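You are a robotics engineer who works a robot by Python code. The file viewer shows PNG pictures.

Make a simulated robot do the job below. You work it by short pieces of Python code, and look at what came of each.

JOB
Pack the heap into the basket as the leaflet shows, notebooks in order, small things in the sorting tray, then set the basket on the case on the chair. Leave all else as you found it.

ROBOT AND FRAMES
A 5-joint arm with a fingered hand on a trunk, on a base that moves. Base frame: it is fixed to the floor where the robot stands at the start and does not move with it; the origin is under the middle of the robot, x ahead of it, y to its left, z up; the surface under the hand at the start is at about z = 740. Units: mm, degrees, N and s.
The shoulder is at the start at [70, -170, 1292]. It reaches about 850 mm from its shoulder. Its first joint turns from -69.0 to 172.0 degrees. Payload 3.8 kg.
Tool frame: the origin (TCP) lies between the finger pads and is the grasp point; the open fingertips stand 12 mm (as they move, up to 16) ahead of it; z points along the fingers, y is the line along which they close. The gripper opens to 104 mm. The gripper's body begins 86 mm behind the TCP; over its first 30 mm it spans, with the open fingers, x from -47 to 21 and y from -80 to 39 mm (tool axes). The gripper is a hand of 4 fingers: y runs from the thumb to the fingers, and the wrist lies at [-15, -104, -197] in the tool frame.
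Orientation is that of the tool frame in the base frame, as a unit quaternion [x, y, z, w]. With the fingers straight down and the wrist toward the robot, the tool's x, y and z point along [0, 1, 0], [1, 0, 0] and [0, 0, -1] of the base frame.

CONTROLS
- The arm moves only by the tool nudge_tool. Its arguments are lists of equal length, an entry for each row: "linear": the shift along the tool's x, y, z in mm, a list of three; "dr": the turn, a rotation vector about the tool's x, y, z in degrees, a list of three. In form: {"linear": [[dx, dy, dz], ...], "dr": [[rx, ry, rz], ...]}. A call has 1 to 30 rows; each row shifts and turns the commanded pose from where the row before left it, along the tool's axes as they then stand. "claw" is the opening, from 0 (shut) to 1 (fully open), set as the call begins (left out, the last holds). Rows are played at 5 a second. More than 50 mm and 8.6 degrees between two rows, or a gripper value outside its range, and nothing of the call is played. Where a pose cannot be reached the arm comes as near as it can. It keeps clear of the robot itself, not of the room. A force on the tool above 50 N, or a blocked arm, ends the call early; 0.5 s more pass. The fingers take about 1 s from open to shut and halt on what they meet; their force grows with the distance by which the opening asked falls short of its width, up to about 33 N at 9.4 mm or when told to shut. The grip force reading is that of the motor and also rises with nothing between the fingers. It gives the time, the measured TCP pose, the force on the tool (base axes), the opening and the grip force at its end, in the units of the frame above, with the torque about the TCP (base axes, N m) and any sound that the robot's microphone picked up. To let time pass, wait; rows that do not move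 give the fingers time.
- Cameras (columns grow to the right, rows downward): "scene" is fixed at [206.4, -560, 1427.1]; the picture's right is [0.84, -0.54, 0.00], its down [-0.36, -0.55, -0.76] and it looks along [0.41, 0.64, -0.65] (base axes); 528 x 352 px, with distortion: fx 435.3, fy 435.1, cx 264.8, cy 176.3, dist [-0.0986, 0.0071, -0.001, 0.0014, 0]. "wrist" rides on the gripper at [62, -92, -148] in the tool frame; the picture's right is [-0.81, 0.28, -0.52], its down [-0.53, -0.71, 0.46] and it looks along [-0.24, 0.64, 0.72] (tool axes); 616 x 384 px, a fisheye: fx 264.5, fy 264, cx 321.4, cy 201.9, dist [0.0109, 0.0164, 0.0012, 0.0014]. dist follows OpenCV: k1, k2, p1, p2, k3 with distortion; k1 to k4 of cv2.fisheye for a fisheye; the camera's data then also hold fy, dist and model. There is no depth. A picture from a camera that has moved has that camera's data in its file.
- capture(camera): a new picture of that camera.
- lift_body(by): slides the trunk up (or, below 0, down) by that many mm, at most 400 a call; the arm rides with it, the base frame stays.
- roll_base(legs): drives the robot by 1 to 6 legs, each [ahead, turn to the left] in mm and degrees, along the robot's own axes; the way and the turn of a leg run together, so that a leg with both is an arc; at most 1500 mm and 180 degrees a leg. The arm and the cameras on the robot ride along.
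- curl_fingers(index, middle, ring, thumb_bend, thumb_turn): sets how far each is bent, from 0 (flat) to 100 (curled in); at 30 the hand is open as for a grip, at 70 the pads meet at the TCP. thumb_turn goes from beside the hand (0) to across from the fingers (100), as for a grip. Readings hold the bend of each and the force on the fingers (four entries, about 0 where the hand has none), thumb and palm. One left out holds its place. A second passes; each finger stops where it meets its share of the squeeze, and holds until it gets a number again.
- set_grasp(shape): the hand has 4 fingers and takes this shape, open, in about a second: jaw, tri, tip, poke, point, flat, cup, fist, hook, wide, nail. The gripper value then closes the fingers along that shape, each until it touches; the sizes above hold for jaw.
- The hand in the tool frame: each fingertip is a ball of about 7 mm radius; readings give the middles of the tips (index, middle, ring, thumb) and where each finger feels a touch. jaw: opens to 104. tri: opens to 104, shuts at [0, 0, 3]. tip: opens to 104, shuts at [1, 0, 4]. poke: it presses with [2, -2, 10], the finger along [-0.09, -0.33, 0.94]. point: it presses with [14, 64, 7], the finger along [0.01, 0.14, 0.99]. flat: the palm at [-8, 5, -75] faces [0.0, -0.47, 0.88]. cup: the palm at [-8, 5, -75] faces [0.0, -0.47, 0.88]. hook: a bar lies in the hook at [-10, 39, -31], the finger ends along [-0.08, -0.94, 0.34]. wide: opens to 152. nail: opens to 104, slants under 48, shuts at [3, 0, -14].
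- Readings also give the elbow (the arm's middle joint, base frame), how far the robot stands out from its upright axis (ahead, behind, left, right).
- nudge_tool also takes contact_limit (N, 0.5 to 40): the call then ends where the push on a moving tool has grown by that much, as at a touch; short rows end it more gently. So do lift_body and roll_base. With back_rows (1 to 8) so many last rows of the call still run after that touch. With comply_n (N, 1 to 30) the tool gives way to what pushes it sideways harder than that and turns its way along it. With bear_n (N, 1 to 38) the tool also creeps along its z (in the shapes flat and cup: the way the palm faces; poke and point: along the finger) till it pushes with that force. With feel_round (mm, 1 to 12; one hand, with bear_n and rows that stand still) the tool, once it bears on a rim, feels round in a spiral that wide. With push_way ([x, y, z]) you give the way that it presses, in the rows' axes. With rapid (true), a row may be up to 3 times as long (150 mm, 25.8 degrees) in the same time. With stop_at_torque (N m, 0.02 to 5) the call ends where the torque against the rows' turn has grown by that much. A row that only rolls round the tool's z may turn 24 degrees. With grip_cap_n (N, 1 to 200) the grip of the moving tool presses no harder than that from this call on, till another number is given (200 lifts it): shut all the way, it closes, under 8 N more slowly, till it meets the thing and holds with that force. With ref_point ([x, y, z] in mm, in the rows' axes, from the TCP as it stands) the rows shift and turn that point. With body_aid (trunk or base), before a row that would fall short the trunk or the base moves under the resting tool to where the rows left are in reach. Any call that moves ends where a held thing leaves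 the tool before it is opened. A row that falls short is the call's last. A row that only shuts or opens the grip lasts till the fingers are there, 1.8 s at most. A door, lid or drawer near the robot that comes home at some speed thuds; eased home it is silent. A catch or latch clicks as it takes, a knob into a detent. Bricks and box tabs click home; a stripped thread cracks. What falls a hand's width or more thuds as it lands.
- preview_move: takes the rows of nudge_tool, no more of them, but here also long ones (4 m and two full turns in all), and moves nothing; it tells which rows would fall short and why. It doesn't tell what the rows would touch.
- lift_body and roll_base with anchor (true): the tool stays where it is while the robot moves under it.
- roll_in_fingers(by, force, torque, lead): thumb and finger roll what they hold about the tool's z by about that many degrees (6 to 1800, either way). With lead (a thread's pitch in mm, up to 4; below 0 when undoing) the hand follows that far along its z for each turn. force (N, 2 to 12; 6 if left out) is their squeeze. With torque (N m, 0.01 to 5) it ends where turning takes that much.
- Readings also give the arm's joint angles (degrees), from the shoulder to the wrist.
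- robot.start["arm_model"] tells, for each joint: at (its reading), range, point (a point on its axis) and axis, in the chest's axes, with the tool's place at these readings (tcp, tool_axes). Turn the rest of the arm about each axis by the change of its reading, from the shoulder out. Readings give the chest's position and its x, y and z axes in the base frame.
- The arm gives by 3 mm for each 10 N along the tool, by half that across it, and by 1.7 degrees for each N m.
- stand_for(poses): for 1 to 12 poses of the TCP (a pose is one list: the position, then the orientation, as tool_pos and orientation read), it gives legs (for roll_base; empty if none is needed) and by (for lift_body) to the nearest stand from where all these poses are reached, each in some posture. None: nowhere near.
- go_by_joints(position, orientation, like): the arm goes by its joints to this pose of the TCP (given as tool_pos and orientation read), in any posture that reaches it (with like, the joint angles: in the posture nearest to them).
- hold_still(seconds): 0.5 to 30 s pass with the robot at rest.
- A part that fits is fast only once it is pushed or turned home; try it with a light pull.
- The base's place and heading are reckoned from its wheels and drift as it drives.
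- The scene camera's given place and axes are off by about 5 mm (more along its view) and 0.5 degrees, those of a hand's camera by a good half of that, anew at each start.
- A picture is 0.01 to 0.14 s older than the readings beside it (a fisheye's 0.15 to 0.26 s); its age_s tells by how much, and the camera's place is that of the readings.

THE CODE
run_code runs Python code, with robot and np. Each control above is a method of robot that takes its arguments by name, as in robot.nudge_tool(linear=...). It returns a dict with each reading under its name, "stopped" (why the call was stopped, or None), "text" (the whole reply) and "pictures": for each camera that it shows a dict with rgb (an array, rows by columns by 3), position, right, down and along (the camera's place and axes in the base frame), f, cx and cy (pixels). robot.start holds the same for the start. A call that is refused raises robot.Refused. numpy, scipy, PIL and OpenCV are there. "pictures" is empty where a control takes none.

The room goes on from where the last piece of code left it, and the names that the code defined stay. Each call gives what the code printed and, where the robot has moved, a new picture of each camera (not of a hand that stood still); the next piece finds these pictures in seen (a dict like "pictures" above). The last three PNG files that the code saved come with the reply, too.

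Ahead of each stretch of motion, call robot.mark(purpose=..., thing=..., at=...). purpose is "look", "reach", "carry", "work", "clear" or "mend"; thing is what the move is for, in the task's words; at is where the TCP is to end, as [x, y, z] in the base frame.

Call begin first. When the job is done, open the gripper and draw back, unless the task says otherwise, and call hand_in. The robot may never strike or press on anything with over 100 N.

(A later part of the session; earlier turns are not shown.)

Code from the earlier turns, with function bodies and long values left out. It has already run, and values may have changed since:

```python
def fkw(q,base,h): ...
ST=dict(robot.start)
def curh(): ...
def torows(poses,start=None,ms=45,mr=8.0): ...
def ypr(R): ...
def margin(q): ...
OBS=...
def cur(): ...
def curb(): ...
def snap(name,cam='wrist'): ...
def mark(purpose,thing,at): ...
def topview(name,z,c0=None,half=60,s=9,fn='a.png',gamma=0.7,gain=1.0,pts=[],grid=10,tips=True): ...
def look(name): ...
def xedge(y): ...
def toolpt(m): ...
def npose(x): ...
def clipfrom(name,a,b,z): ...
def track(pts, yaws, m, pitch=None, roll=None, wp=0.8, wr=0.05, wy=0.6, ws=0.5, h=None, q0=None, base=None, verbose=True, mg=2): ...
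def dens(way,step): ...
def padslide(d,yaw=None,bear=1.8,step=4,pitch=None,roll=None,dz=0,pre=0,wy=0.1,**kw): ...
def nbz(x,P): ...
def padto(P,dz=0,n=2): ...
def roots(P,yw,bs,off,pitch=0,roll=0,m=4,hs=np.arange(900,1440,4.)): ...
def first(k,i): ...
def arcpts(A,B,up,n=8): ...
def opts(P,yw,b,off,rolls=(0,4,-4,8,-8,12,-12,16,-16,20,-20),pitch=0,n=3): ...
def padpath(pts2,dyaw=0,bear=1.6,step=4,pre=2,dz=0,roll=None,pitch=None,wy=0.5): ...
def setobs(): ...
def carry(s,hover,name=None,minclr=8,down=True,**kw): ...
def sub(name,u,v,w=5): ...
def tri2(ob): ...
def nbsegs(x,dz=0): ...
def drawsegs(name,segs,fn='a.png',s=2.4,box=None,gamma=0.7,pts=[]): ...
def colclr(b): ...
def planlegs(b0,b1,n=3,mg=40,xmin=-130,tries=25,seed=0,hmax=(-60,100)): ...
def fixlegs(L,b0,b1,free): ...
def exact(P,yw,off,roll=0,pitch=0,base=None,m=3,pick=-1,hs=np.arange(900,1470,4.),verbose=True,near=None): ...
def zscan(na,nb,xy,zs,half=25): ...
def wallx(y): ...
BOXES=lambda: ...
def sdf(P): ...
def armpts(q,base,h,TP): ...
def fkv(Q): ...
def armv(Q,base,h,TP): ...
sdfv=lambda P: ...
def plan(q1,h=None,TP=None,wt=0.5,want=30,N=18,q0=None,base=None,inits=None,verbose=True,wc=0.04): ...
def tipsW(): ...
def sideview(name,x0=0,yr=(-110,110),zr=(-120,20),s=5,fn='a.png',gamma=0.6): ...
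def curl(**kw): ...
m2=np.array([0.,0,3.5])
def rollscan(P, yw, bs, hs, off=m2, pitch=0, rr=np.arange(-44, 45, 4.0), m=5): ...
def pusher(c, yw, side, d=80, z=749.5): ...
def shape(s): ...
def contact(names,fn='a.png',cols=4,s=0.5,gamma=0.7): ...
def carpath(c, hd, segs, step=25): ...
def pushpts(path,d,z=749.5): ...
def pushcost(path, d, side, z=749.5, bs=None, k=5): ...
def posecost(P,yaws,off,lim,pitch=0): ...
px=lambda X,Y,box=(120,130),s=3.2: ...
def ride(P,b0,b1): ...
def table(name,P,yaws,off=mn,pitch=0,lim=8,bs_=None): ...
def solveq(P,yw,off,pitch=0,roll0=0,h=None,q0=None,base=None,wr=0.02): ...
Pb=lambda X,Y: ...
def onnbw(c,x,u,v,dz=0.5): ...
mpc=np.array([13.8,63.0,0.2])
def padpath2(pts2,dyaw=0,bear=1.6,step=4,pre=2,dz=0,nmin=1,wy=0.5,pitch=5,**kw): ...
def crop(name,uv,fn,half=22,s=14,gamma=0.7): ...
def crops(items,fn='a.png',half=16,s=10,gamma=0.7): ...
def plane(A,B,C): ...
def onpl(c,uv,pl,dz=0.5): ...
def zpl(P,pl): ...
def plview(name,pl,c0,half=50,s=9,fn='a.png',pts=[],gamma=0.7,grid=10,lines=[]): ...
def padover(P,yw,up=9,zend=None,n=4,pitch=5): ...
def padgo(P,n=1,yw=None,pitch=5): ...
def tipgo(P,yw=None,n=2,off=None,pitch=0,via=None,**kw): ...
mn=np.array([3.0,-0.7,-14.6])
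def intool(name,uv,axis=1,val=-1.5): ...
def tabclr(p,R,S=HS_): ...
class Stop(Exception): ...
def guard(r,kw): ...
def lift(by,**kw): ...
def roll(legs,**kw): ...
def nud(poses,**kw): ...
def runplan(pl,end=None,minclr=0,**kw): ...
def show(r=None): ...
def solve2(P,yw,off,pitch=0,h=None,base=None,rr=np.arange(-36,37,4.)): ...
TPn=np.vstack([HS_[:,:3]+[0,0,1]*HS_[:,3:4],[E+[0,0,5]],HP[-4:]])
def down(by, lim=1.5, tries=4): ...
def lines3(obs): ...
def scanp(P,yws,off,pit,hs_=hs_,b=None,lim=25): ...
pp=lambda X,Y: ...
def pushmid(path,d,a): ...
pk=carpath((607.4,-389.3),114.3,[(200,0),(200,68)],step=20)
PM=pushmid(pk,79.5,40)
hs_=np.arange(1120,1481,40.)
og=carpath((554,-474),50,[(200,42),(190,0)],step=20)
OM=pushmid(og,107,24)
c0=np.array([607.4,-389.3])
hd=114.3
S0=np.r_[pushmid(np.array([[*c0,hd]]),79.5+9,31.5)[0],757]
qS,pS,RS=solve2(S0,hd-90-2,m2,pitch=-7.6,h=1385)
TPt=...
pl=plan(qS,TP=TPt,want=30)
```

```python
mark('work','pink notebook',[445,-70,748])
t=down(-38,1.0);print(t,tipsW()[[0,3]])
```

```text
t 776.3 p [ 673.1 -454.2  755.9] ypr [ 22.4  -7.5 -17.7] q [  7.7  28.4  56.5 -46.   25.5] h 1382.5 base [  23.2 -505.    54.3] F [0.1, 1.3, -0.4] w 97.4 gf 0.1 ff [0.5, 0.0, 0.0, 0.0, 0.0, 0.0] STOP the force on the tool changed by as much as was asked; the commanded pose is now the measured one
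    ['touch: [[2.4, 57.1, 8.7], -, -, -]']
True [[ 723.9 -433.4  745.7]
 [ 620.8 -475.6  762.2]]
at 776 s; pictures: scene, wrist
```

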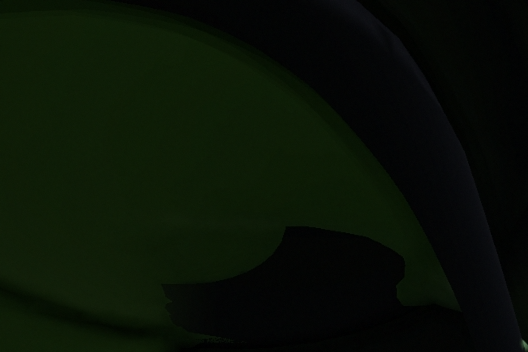

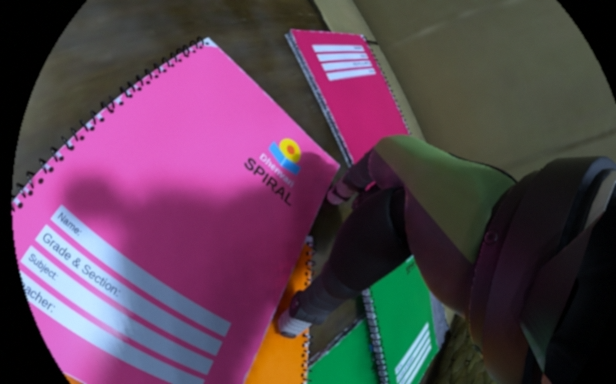

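```python
mt=np.array([0.6,-0.6,2.0])
def twotip(xy,yaws,zA,zB,sp=112.6,wy=0.8,wp=1.5,verbose=True,**kw):
    N=len(xy);zA=np.broadcast_to(zA,N);zB=np.broadcast_to(zB,N)
    pit=np.degrees(np.arcsin((zA-zB+1.7)/sp));pts=np.c_[xy,(zA+zB)/2]
    ps,Q=track(pts,np.broadcast_to(yaws,N),mt,pitch=pit,roll=0,wp=wp,wr=0.01,wy=wy,verbose=verbose,**kw)
    return ps,Q
P0=toolpt(mt);u=np.array([np.cos(np.radians(100)),np.sin(np.radians(100))])
s=np.array([4,12,24,36,48,60,72,84,96,108.])
ps,Q=twotip(P0[:2]+s[:,None]*u,22.4+1.5*s/108,748.,762.4-5.6*s/108)
nud(ps,contact_limit=7)
look('W204');topview('W204',756,c0=(620,-350),half=130,s=4,fn='c.png',gamma=0.7)
```

```text
0 q [  7.  28.  57. -45.  26.] ypr [ 22.5  -6.7 -17. ] err 0.03
   3 q [  9.  26.  57. -44.  27.] ypr [ 22.9  -5.5 -13.7] err 0.0
   6 q [ 11.  24.  56. -43.  27.] ypr [ 23.4  -4.6 -10.3] err 0.0
   9 q [ 14.  22.  53. -41.  27.] ypr [23.9 -3.6 -7. ] err 0.0
t 781.2 p [ 653.9 -348.9  755.6] ypr [23.9 -3.7 -7. ] q [ 13.9  21.7  53.5 -41.1  27.6] h 1382.5 base [  23.3 -505.    54.3] F [1.0, 0.0, -0.7] w 94.9 gf 0.0 ff [0.0, 0.0, 0.0, 0.1, 0.3, 0.0] 
tips [ 704.6 -326.   749. ] [ 601.9 -371.5  757.9] mid [ 653.2 -348.7  753.4]
at 782 s; pictures: scene, wrist, c.png
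```

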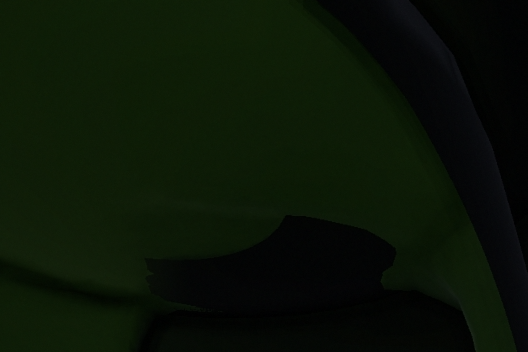

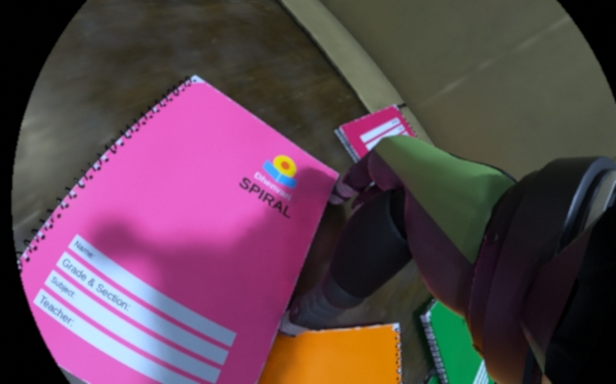

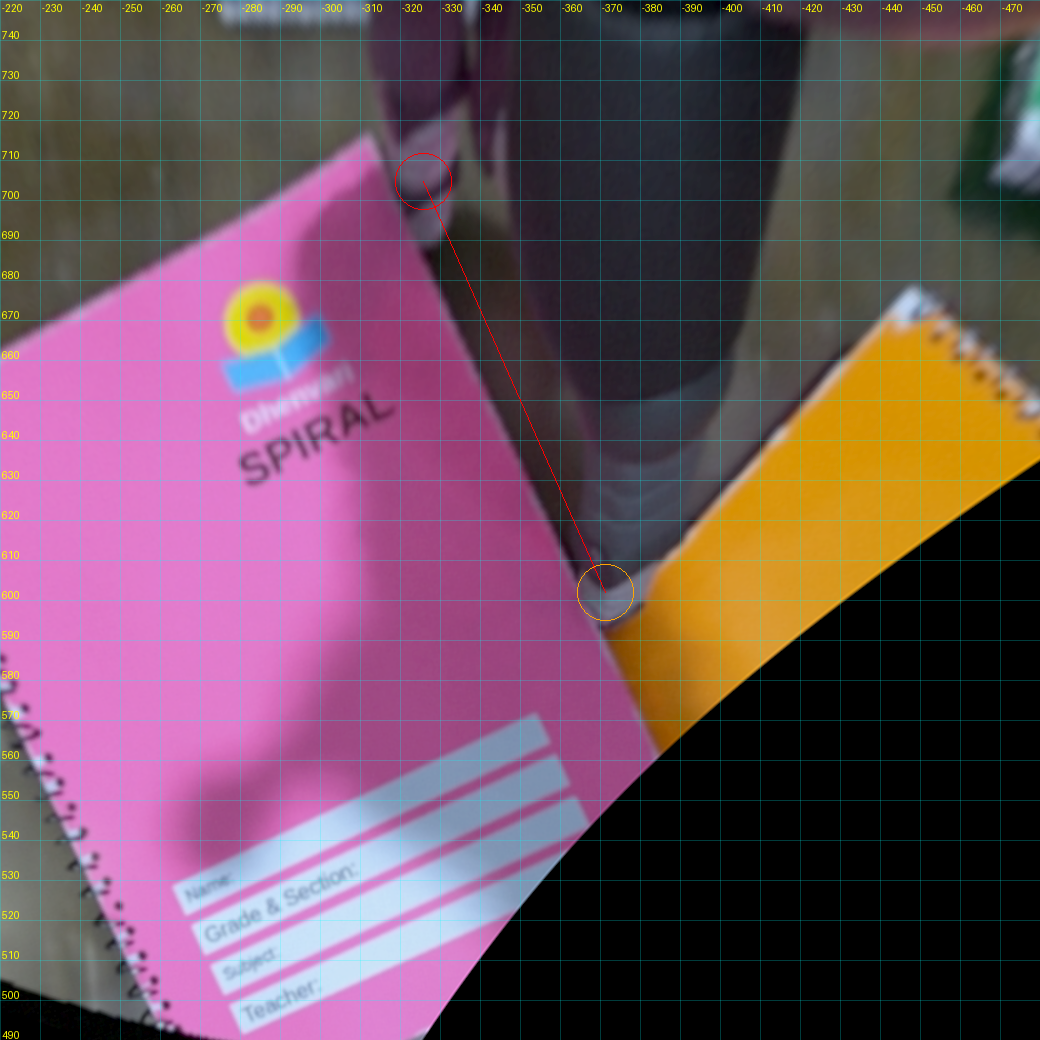

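```python
pk=carpath((589.6,-290.7),115,[(93,0),(200,68)],step=12);PM=pushmid(pk,79.6,33.4);PM+=toolpt(mt)[:2]-PM[0]
k=np.argmin(abs(pk[:,2]-151));print(len(pk),k,pk[k],pk[-1])
zB=np.interp(np.arange(1,k+1),[0,1,2,3],[757.9,754.5,750,748.5])
ps,Q=twotip(PM[1:k+1],pk[1:k+1,2]-90,748.3,zB)
nud(ps[:3],contact_limit=7)
if not ST['stopped']: nud(ps[3:])
look('W205');topview('W205',749.5,c0=(520,-170),half=150,s=3.4,fn='c.png',gamma=0.7,grid=25)
```

```text
26 17 [ 479.3 -130.2  151. ] [ 388.7 -109.3  183. ]
   0 q [ 13.  21.  54. -38.  28.] ypr [24.7 -2.  -5.1] err 0.02
   3 q [ 13.  19.  54. -34.  30.] ypr [25.   0.9 -0.1] err 0.01
   6 q [ 15.  16.  53. -33.  31.] ypr [24.9  0.7  3.1] err 0.04
   9 q [ 20.  13.  46. -31.  21.] ypr [32.7  0.8  0.7] err 0.0
   12 q [ 26.   9.  38. -27.   6.] ypr [45.   0.8 -4.4] err 0.0
   15 q [ 31.   6.  31. -23.  -7.] ypr [57.   0.8 -9.1] err 0.01
   16 q [ 32.   4.  29. -22. -11.] ypr [ 61.    0.7 -10.8] err 0.01
t 783.7 p [ 639.8 -315.6  749.4] ypr [25.1  0.6 -1.3] q [ 12.7  19.4  53.7 -34.1  29.9] h 1382.5 base [  23.2 -505.2   54.3] F [0.6, -0.8, 0.4] w 96.2 gf 0.1 ff [0.1, 0.0, 0.0, 0.1, 1.1, 0.1] 
    ['touch: [-, -, -, [2.4, -57.3, 4.3]]']
t 787.1 p [ 565.7 -139.3  750.9] ypr [ 61.1   0.7 -10.9] q [ 31.    4.5  30.2 -22.5 -11.4] h 1382.5 base [  23.3 -505.1   54.3] F [0.3, -0.7, -0.3] w 95.7 gf 0.1 ff [0.3, 0.0, 0.0, 0.0, 0.4, 0.1] 
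    ['touch: [-, -, -, [5.4, -56.6, 3.1]]']
tips [592.6 -90.4 748.8] [ 538.1 -189.4  747.9] mid [ 565.3 -139.9  748.4]
at 788 s; pictures: scene, wrist, c.png
```

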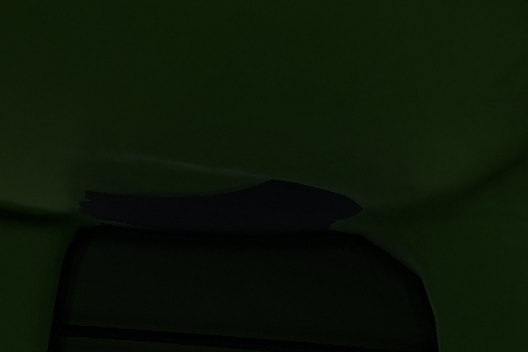

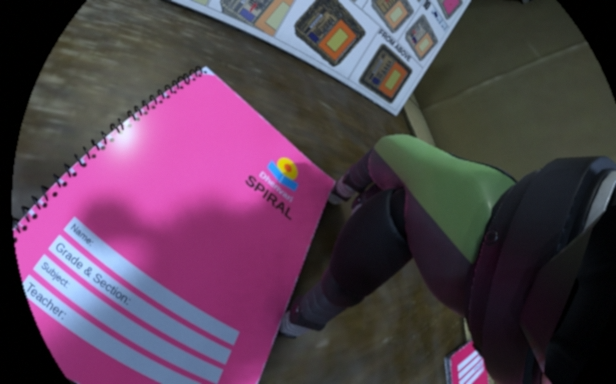

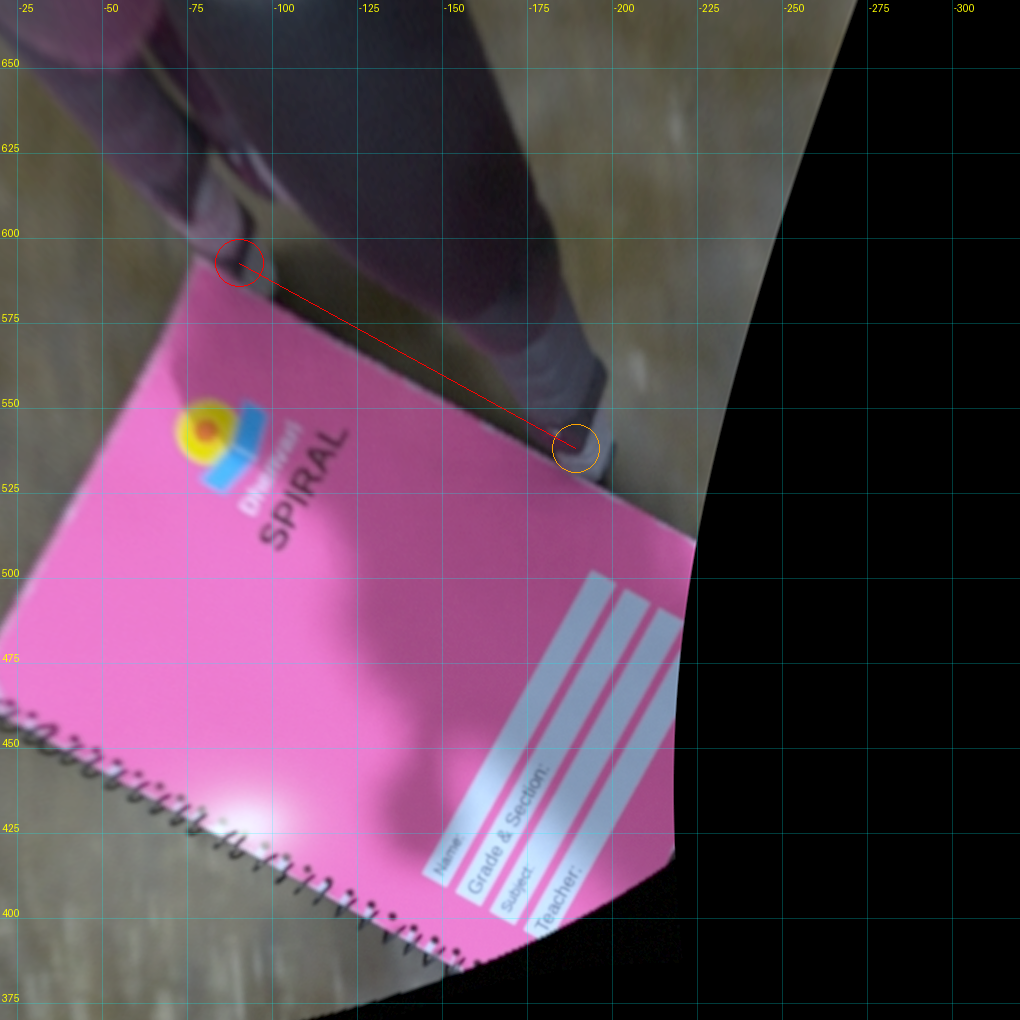

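```python
p2_=carpath(pk[k,:2],pk[k,2],[(96,33.5)],step=12);PM2=pushmid(p2_,79.6,33.4);PM2+=toolpt(mt)[:2]-PM2[0];print(p2_[-1])
ps,Q=twotip(PM2[1:],p2_[1:,2]-90,748.3,748.5)
nud(ps)
look('W206');topview('W206',749.5,c0=(420,-90),half=150,s=3.4,fn='c.png',gamma=0.7,grid=25)
```

```text
[ 386.8 -110.2  184.5]
   0 q [ 32.   3.  29. -21. -16.] ypr [ 65.2   0.8 -12.7] err 0.04
   3 q [ 31.  -1.  29. -19. -30.] ypr [ 77.8   0.8 -18.6] err 0.0
   6 q [ 27.  -5.  34. -17. -44.] ypr [ 90.3   0.8 -26.1] err 0.01
   7 q [ 25.  -6.  36. -16. -50.] ypr [ 94.3   0.7 -29. ] err 0.0
t 789.7 p [463.8 -70.4 751.1] ypr [ 94.4   0.7 -29. ] q [ 25.4  -5.9  36.  -15.5 -49.5] h 1382.6 base [  22.7 -505.2   54.3] F [-1.0, 0.0, 2.9] w 90.8 gf 0.0 ff [0.3, 0.1, 0.0, 0.0, 3.1, 0.1] 
    ['touch: [-, -, -, [3.8, -59.9, 8.2]]']
tips [460.7 -14.9 748.7] [ 468.  -123.5  748.7] mid [464.3 -69.2 748.7]
at 790 s; pictures: scene, wrist, c.png
```

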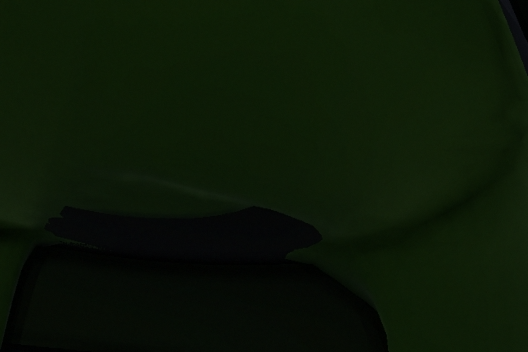

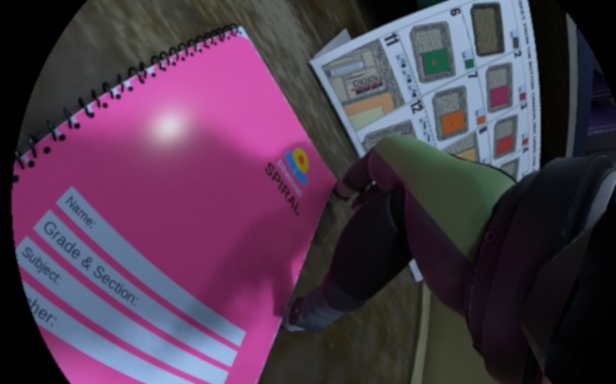

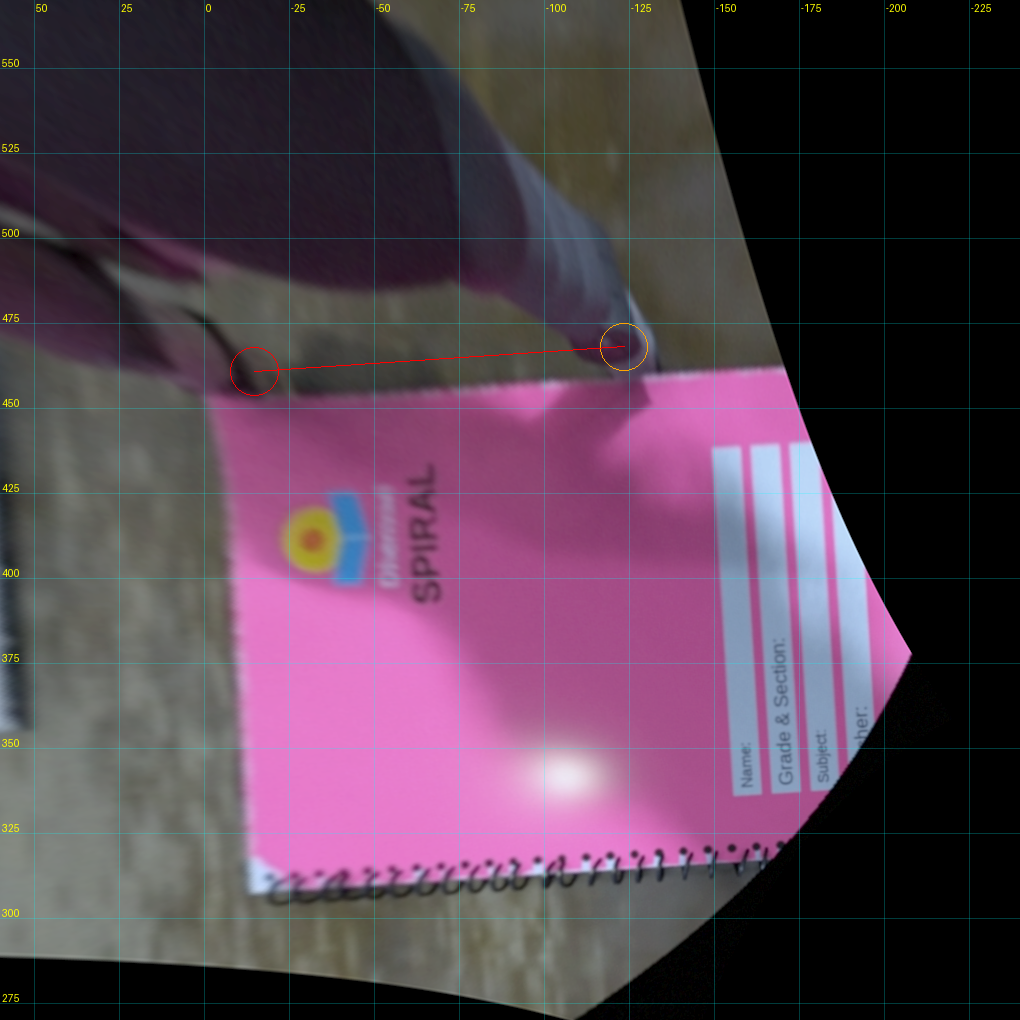

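```python
PINK=np.array([386,-111.5,3.5])
def genpath(c,hd,segs,step=12):
    # segs: (length, turn, drift angle to the left of the heading)
    out=[np.array([c[0],c[1],hd],float)]
    for L,a,b in segs:
        n=max(1,int(np.ceil(abs(L)/step)))
        for i in range(n):
            p=out[-1];t=np.radians(p[2]+a/n/2+b);out.append(p+[L/n*np.cos(t),L/n*np.sin(t),a/n])
    return np.array(out)
og=genpath((554.5,-473.5),50,[(100,8,13),(125,34,7),(160,0,0)]);OM=pushmid(og,106.6,20);print(og[[9,20,-1]])
TA=pushmid(og,106.6,55);print('A to g2 corner',np.linalg.norm(TA-[597,-517],axis=1).min())
for b,h in ((curb(),1200),(curb(),1240),(curb(),1270),(np.r_[curb()[:2],60],1290)):
    try:
        q0,p0,R0=solve2(np.r_[OM[0],749],-40,mt,pitch=0,h=h,base=b)
        ps,Q=track(np.c_[OM[1:],np.full(len(OM)-1,749.)],og[1:,2]-90,mt,pitch=0,roll=0,wp=1.5,wr=0.01,wy=0.8,h=h,q0=q0,base=b,verbose=False)
        E=np.array([ypr(R) for p,R in ps]);print(b[2],h,'yaw err',np.abs(E[:,0]-og[1:,2]+90).max().round(1),'pitch',np.abs(E[:,1]).max().round(1),'roll',E[::4,2].round(),'q4',Q[::4,3].round(),'dq',np.abs(np.diff(Q,axis=0)).max(0).round(1),'mg',margin(Q).min().round())
    except Stop as e: print(b,h,e)
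```

```text
[[ 593.5 -381.5   58. ]
 [ 610.7 -259.5   92. ]
 [ 605.1  -99.6   92. ]]
A to g2 corner 19.67653032704353
solveq q [-48.  57. 131. -88. 141.] ypr [-40.   0.  14.] err 0.0 m 13
54.27655874213196 1200 yaw err 2.7 pitch 0.5 roll [ 14.  15.  16.  24.  38.  62.  82.  95. 100.] q4 [-88. -88. -86. -66. -37.  -0.  24.  40.  49.] dq [3.  3.  5.5 9.7 3.1] mg 14.0
solveq q [-38.  45. 122. -92. 122.] ypr [-40.    0.    5.3] err 0.0 m 22
54.27655874213196 1240 yaw err 1.2 pitch 2.1 roll [ 4.  2.  5.  8.  3.  2.  9. 16. 23.] q4 [-93. -95. -90. -80. -77. -72. -68. -62. -55.] dq [2.8 1.2 2.  3.  5.1] mg 20.0
[  22.7 -505.2   54.3] 1270 no solution
solveq q [-39.  41. 112. -87. 123.] ypr [-40.   0.   1.] err 0.0 m 27
60.0 1290 yaw err 0.9 pitch 1.7 roll [ 0. -3. -1.  4.  3.  2.  9. 16. 23.] q4 [-88. -91. -89. -74. -67. -64. -59. -53. -46.] dq [2.5 0.9 1.8 3.7 4.8] mg 24.0
at 790 s; pictures: none, as the robot has not moved
```

```python
S0=np.r_[pushmid(og[:1],106.6+7,20)[0],748.5]
qS,pS,RS=solve2(S0,-40,mt,pitch=0,h=1240)
mark('reach','orange notebook',pS)
P0=toolpt(mt);e=ypr(cur()[1]);tipgo(P0+[8,-3,24],n=2,off=mt,pitch=e[1])
pl=plan(qS,TP=TPt,want=35)
runplan(pl,minclr=8,claw=0.54)
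lift(1240+26-curh())
look('W207');topview('W207',752,c0=(510,-530),half=110,s=4.5,fn='c.png',gamma=0.7);print(ST['fingertips'])
```

```text
solveq q [-39.  45. 123. -91. 123.] ypr [-40.   0.   5.] err 0.0 m 21
t 792.4 p [470.9 -73.6 773.9] ypr [ 94.3   0.4 -29.5] q [ 21.6  -5.7  47.7 -23.2 -50.3] h 1382.5 base [  23.2 -504.9   54.3] F [-0.2, 0.0, 0.2] w 95.9 gf 0.0 ff [0.1, 0.0, 0.1, 0.0, 0.0, 0.0] 
plan h 1382 clear 28 (ends 23 115) arm 140 tilt 29.6 margin 17.3 cost [153, 153, 153] [(470, -73, 774, 94), (513, -128, 795, 80), (546, -191, 821, 67), (572, -258, 851, 55), (590, -320, 883, 43), (598, -376, 911, 30), (591, -432, 923, 11), (559, -497, 912, -12), (497, -574, 893, -40)]
rows 22
t 797.3 p [ 497.  -576.7  891.3] ypr [-40.1   0.1   5.1] q [-39.4  45.3 122.6 -90.9 123.5] h 1382.5 base [  23.2 -505.2   54.3] F [0.5, 0.1, 0.7] w 54.9 gf 0.1 ff [0.0, 0.1, 0.0, 0.0, 0.0, 0.0] 
t 799.1 p [ 497.9 -576.4  775.1] ypr [-39.8  -0.1   5.3] q [-39.6  45.4 122.8 -90.8 123.5] h 1265.8 base [  22.5 -504.8   54.3] F [0.2, 0.1, -0.2] w 54.9 gf 0.0 ff [0.0, 0.0, 0.0, 0.0, 0.0, 0.0] 
tips [ 524.5 -597.8  771.4] [ 470.7 -552.6  771.4] mid [ 497.6 -575.2  771.4]
[[0.1, 34.0, 3.4], [-9.3, -3.8, -47.4], [-25.4, -6.6, -55.4], [0.4, -36.3, 3.5]]
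at 800 s; pictures: scene, wrist, c.png
```

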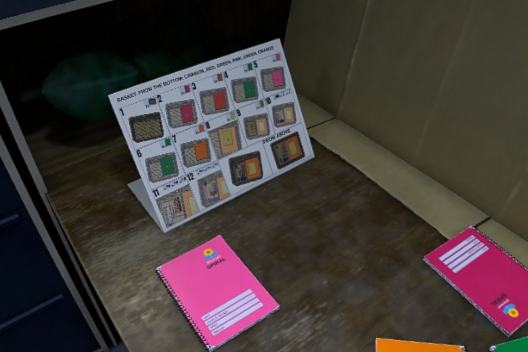

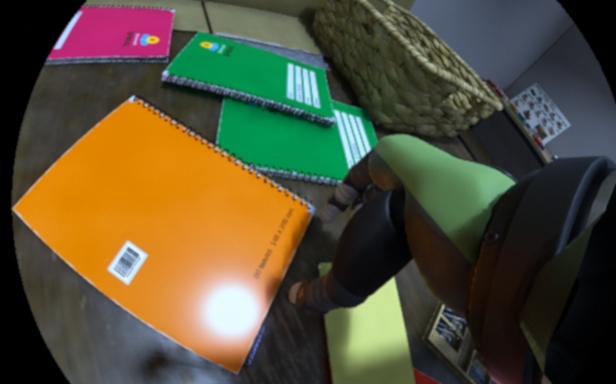

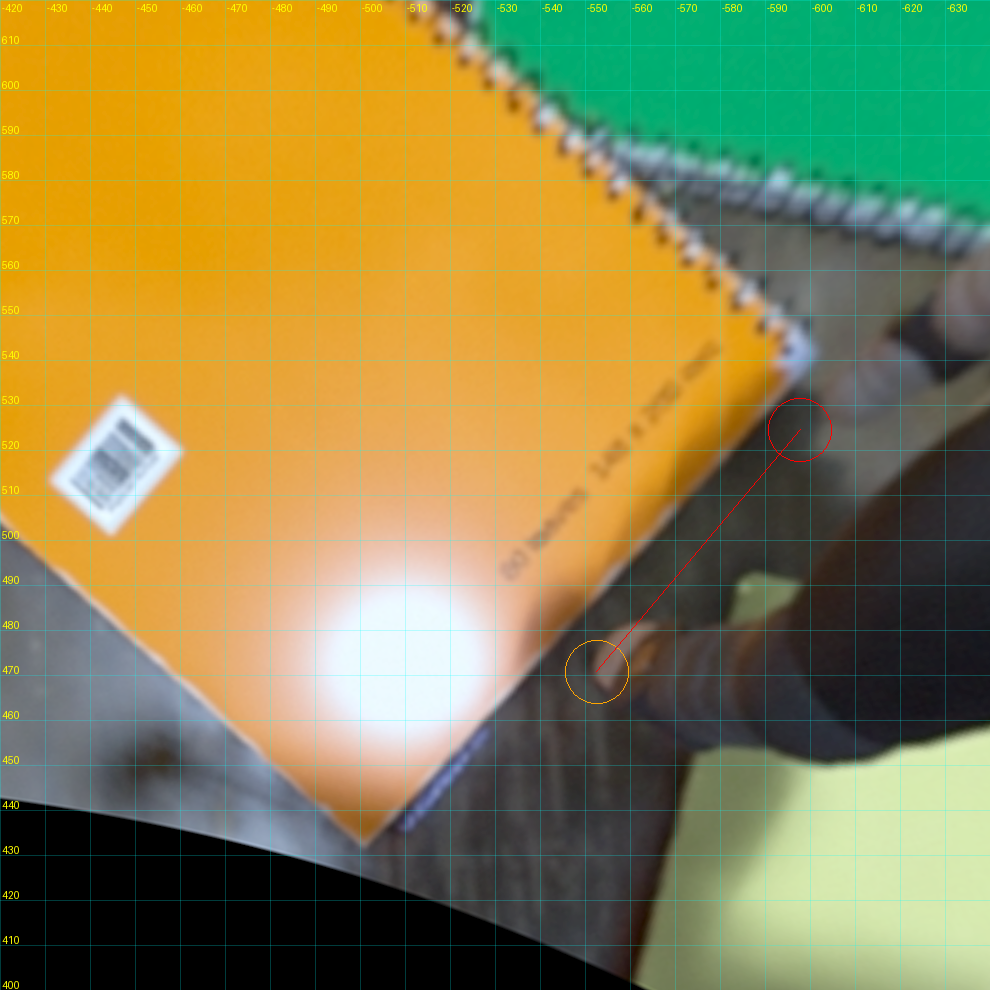

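```python
mark('work','orange notebook',[628,-206,750])
mt=np.array([0.25,-1.15,3.45])
t=down(748.8-toolpt(mt)[2],1.0);print(t,tipsW()[[0,3]])
def twotip(xy,yaws,z,wy=0.8,wp=1.5,verbose=True,pitch=0,**kw):
    N=len(xy);return track(np.c_[xy,np.broadcast_to(z,N)],np.broadcast_to(yaws,N),mt,pitch=pitch,roll=0,wp=wp,wr=0.01,wy=wy,verbose=verbose,**kw)
ps,Q=twotip(OM,og[:,2]-90,748.6,verbose=False)
L,D=torows(ps[:21]);print(robot.preview_move(linear=L,dr=D)['text'][:200])
nud(ps[:10],contact_limit=7)
look('W208');topview('W208',750,c0=(570,-440),half=150,s=3.4,fn='c.png',gamma=0.7,grid=25)
```

```text
t 801.7 p [ 499.  -576.5  753.1] ypr [-39.9  -0.2   5.2] q [-39.5  45.3 122.4 -90.5 123.4] h 1245.2 base [  23.6 -505.    54.3] F [-0.4, 0.1, -0.1] w 54.9 gf 0.0 ff [0.0, 0.0, 0.1, 0.0, 0.0, 0.1] 
False [[ 525.4 -598.   749.6]
 [ 471.6 -552.7  749.8]]
every row is in reach
fingertips at the last pose, as now bent (base frame): [[645.0, -404.0, 748.0], [606.0, -413.0, 798.0], [602.0, -430.0, 805.0], [575.0, -401.0, 748.0]]
t 806.6 p [ 553.5 -483.5  755. ] ypr [-30.9  -2.3   5.5] q [-19.7  37.5 113.1 -90.  101.2] h 1245.2 base [  23.1 -505.2   54.3] F [-0.7, -2.0, 3.3] w 56.5 gf 0.1 ff [3.7, 0.0, 0.0, 0.0, 0.0, 0.0] 
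    ['touch: [[4.2, 38.8, 10.5], -, -, -]']
tips [ 583.9 -501.2  749.5] [ 522.8 -464.1  753. ] mid [ 553.3 -482.7  751.3]
at 807 s; pictures: scene, wrist, c.png
```

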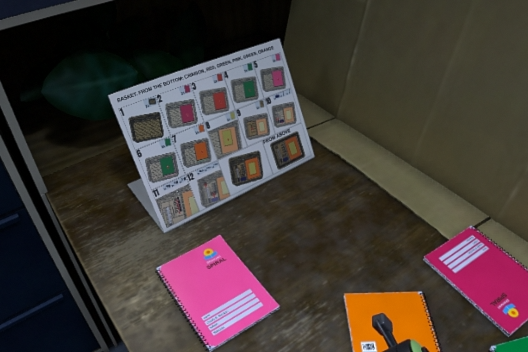

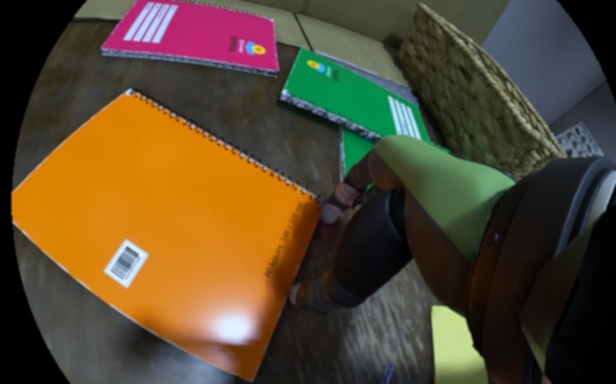

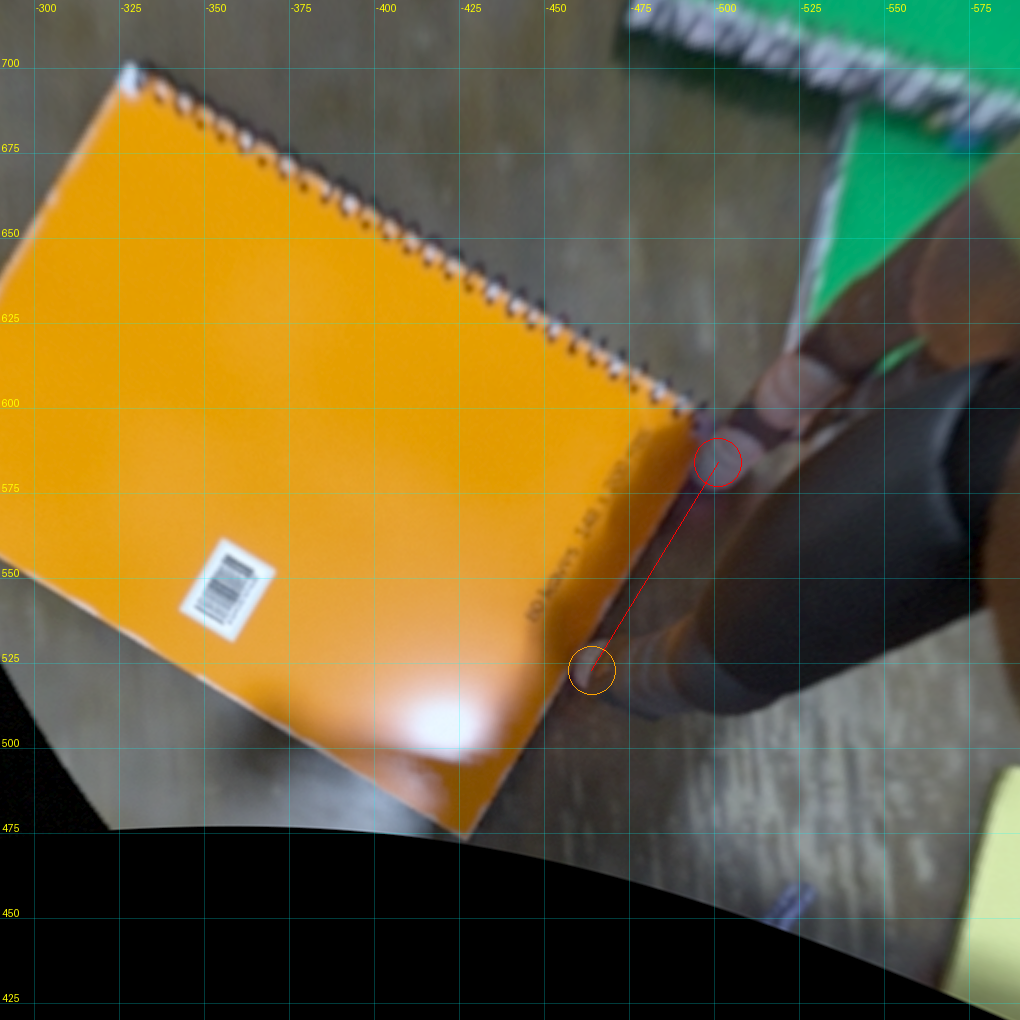

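```python
z=np.interp(np.arange(10,len(OM)),[10,20,len(OM)],[750.8,750,749.3])
ps,Q=twotip(OM[10:],og[10:,2]-90,z,verbose=True)
nud(ps[:11]+ps[12::2]+[ps[-1]][:len(ps)%2==0])
look('W209');snap('S209','scene');topview('W209',749.5,c0=(560,-130),half=170,s=3,fn='c.png',gamma=0.7,grid=25)
```

```text
0 q [-19.  38. 111. -87.  99.] ypr [-28.   -1.8   6.8] err 0.06
   3 q [-15.  37. 107. -79.  91.] ypr [-19.2  -0.6   8.2] err 0.02
   6 q [ -8.  34. 101. -76.  76.] ypr [-10.4   0.1   5. ] err 0.0
   9 q [ -0.  31.  95. -74.  62.] ypr [-1.1  0.   1.8] err 0.01
   12 q [  3.  28.  92. -71.  58.] ypr [ 2.2 -0.   4.1] err 0.0
   15 q [  6.  25.  90. -67.  59.] ypr [ 2.  -0.   9.4] err 0.0
   18 q [  8.  23.  87. -63.  60.] ypr [ 2.   0.  14.6] err 0.0
   21 q [ 11.  20.  83. -58.  62.] ypr [ 2.   0.  19.7] err 0.0
   24 q [ 13.  18.  79. -53.  63.] ypr [ 2.  -0.  24.9] err 0.0
t 811.1 p [ 626.6 -204.5  752.4] ypr [ 2.5 -0.4 24.7] q [ 13.3  17.   79.9 -53.3  62.5] h 1244.4 base [  22.2 -505.5   54.3] F [-0.5, -1.6, 4.2] w 57.3 gf 0.1 ff [2.5, 0.1, 0.1, 0.0, 1.6, 0.0] 
    ['touch: [[-5.1, 36.7, 10.5], -, -, [-1.3, -39.9, 10.5]]']
tips [ 661.1 -203.8  747.9] [ 592.5 -204.5  749.5] mid [ 626.8 -204.2  748.7]
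at 812 s; pictures: scene, wrist, c.png
```

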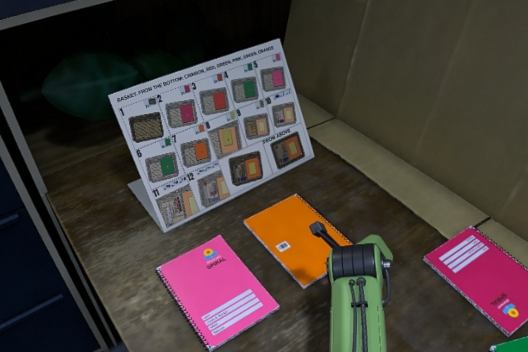

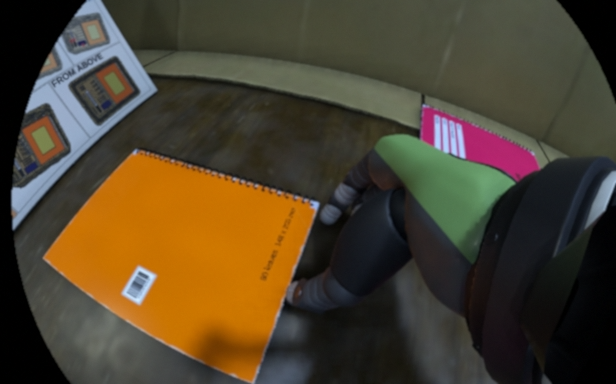

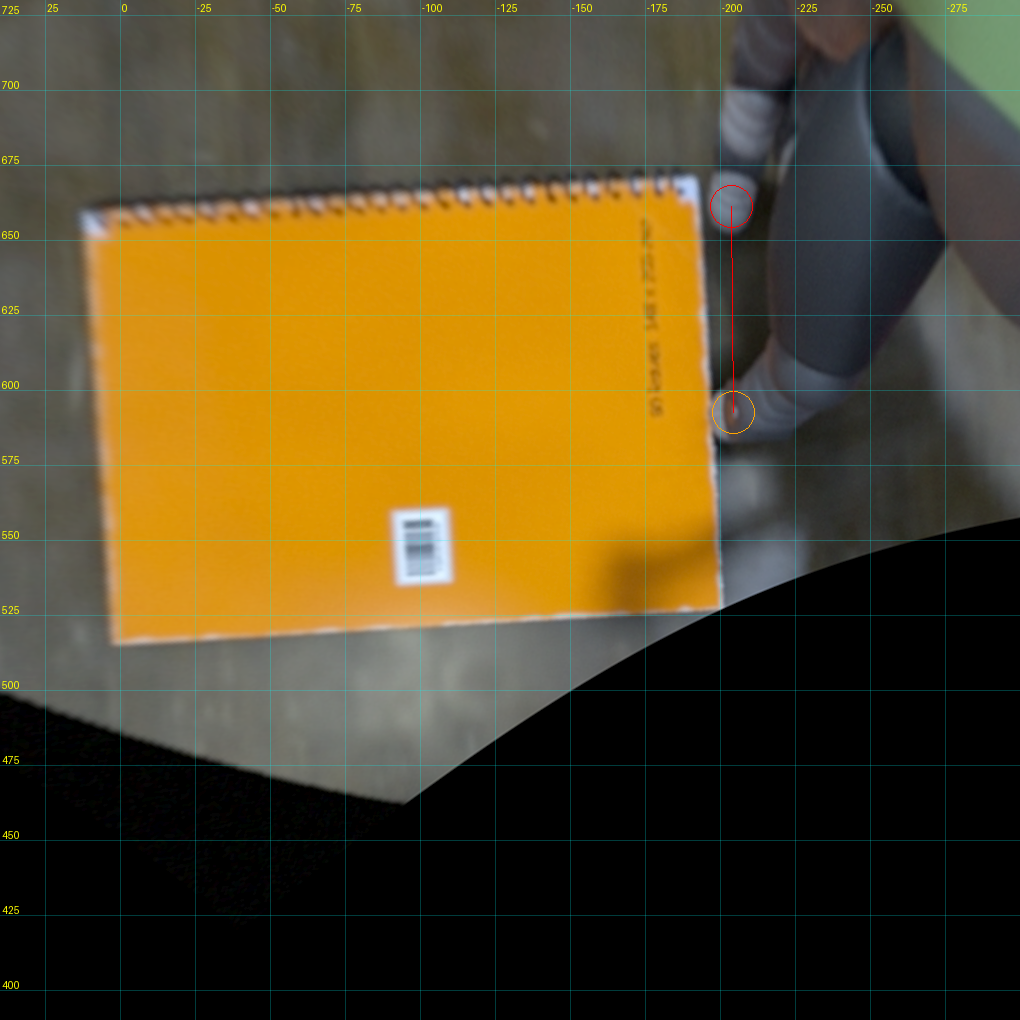

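```python
ORANGE=np.array([593,-94,3.2])
mark('clear','orange notebook',cur()[0]+[0,0,45]);lift(45)
hs_=np.arange(1100,1481,20.)
E=(xedge(-390)-7,-390,741.5);print(E)
for pit in (35,-35,50): scanp(E,(94,80,108,-86,-72,-100,4,20,-12),mn,pit,hs_=hs_)
print('pad');scanp((xedge(-390)+10,-390,748),range(-90,121,30),mpc,5,hs_=hs_)
scanp((447,-521,748),range(-90,121,30),mpc,5,hs_=hs_)
```

```text
t 812.7 p [ 626.9 -207.5  793.3] ypr [ 2.3 -0.4 24.7] q [ 12.9  17.3  80.  -53.   62.8] h 1288.6 base [  23.6 -505.1   54.3] F [0.6, -0.5, 1.3] w 56.8 gf 0.1 ff [0.1, 0.0, 0.0, 0.0, 0.1, 0.0] 
(221.25, -390, 741.5)
  pit -35 yaw 94 [(1240, 13), (1280, 12), (1320, 11), (1360, 10), (1400, 9), (1440, 8), (1480, 7)]
  pit -35 yaw 80 [(1220, 11), (1260, 10), (1300, 9), (1340, 8), (1380, 8), (1420, 7), (1460, 6)]
  pit -35 yaw 108 [(1260, 16), (1300, 15), (1340, 14), (1380, 12), (1420, 11), (1460, 10)]
  pit -35 yaw -86 [(1260, -18), (1300, -16), (1340, -15), (1380, -14), (1420, -13), (1460, -12)]
  pit -35 yaw -72 [(1300, -22), (1340, -20), (1380, -19), (1420, -17), (1460, -16)]
  pit -35 yaw -100 [(1240, -16), (1280, -15), (1320, -14), (1360, -13), (1400, -12), (1440, -11), (1480, -10)]
  pit -35 yaw 4 [(1220, 15), (1260, 14), (1300, 13), (1340, 12), (1380, 11), (1420, 11), (1460, 10)]
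  pit -35 yaw 20 [(1200, 11), (1240, 11), (1280, 10), (1320, 9), (1360, 8), (1400, 8), (1440, 7), (1480, 7)]
  pit -35 yaw -12 [(1320, 24), (1360, 23), (1400, 22), (1440, 21), (1480, 21)]
pad
  pit 5 yaw 30 [(1280, 16), (1320, 18), (1360, 20), (1400, 21), (1440, 22), (1480, 23)]
  pit 5 yaw 60 [(1280, -8), (1320, -6), (1360, -5), (1400, -4), (1440, -4), (1480, -3)]
  pit 5 yaw 30 [(1380, 23), (1420, 17), (1460, 14)]
  pit 5 yaw 60 [(1280, 17), (1320, 4), (1360, -3), (1400, -7), (1440, -10), (1480, -13)]
  pit 5 yaw 90 [(1300, -13), (1340, -23)]
at 813 s; pictures: scene, wrist
```

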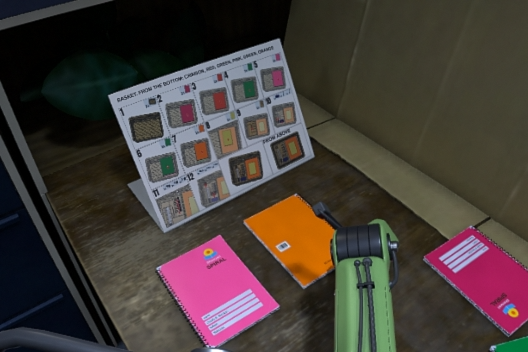

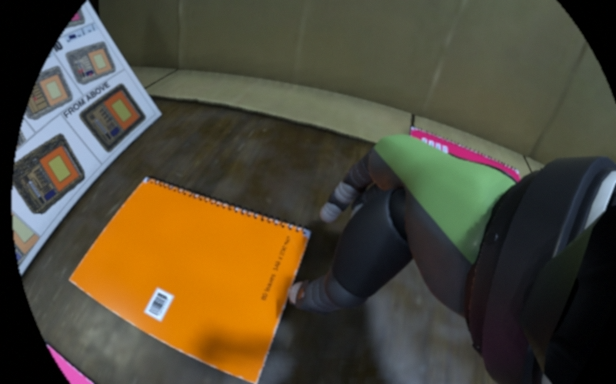

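```python
OBS['heap']=(545,995,-760,-255,768);OBS['parked']=(300,675,-220,15,754);OBS['red']=(130,380,-730,-470,755)
topview('W176',741.5,c0=(445,-522),half=30,s=12,fn='b.png',tips=False)
Pp=np.array([450.,-526,748]);hw=1430
q1,p1_,R1=solve2(Pp,44,mpc,pitch=5,h=hw)
path=Pp+np.linspace(0,1,12)[1:,None]*(np.array([242,-386,748])-Pp)
ps,Q=track(path,np.linspace(44,72,12)[1:],mpc,pitch=5,roll=0,wp=0.4,wr=0.02,wy=0.5,h=hw,q0=q1)
print(fkw(q1,curb(),curh())[0],curh())
```

```text
solveq q [-38.  25.  72.   7.  34.] ypr [44.   5.   2.8] err 0.0 m 28
   0 q [-39.  23.  75.   5.  30.] ypr [46.6  5.1  1.5] err 0.0
   3 q [-41.  16.  81.   1.  15.] ypr [54.2  5.1 -2.7] err 0.0
   6 q [-41.   8.  85.  -1.  -2.] ypr [61.8  5.1 -7.5] err 0.0
   9 q [-41.  -1.  86.  -0. -20.] ypr [ 69.4   4.9 -12.9] err 0.0
   10 q [-42.  -4.  85.  -0. -26.] ypr [ 71.8   4.6 -14.8] err 0.0
[ 414.5 -579.5  600.6] 1288.6
at 813 s; pictures: b.png
```

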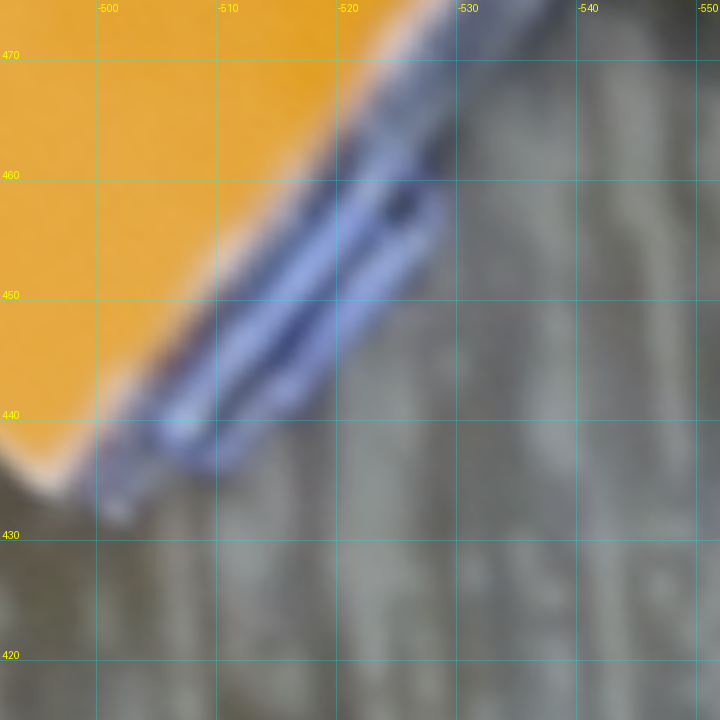

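```python
Pp=np.array([453.,-520,748])
q1,p1_,R1=solve2(Pp,42,mpc,pitch=5,h=hw)
mark('reach','purple paper clip on the table',p1_)
lift(hw+22-curh());shape('point')
pl=plan(q1,TP=np.vstack([TPn,[[14,63,7]]]),want=20)
runplan(pl,minclr=5)
look('W210');topview('W210',741.5,c0=(445,-515),half=40,s=10,fn='c.png',tips=False,pts=[toolpt(mpc)]);print(toolpt(mpc))
```

```text
solveq q [-38.  25.  73.   6.  36.] ypr [42.   5.   4.3] err 0.0 m 28
t 815.0 p [ 628.  -207.4  956.6] ypr [ 2.3 -0.4 24.7] q [ 13.   17.3  79.6 -52.7  62.8] h 1453.0 base [  23.8 -504.9   54.3] F [0.0, -0.7, 0.4] w 56.8 gf 0.0 ff [0.0, 0.0, 0.1, 0.0, 0.0, 0.1] 
t 816.6 p [ 628.3 -207.4  956.7] ypr [ 2.3 -0.3 24.9] q [ 13.   17.4  79.8 -52.8  62.8] h 1452.3 base [  22.9 -505.4   54.3] F [0.2, 0.1, -0.5] w 96.0 gf 0.0 ff [0.0, 0.0, 0.0, 0.1, 0.1, 0.0] 
plan h 1452 clear 27 (ends 200 22) arm 105 tilt 24.9 margin 28.3 cost [49, 49, 49] [(628, -207, 958, 2), (606, -246, 919, 6), (582, -287, 884, 10), (556, -331, 854, 15), (530, -376, 828, 21), (502, -423, 806, 26), (474, -472, 788, 31), (445, -521, 774, 37), (415, -572, 764, 42)]
rows 13
t 819.6 p [ 415.  -569.4  765. ] ypr [42.2  5.1  4.3] q [-37.7  24.9  73.2   5.6  36.1] h 1452.3 base [  23.  -505.5   54.3] F [0.3, -0.4, -0.5] w 96.0 gf 0.0 ff [0.0, 0.1, 0.0, 0.1, 0.1, 0.0] 
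[ 452.1 -517.   771.3]
at 820 s; pictures: scene, wrist, c.png
```

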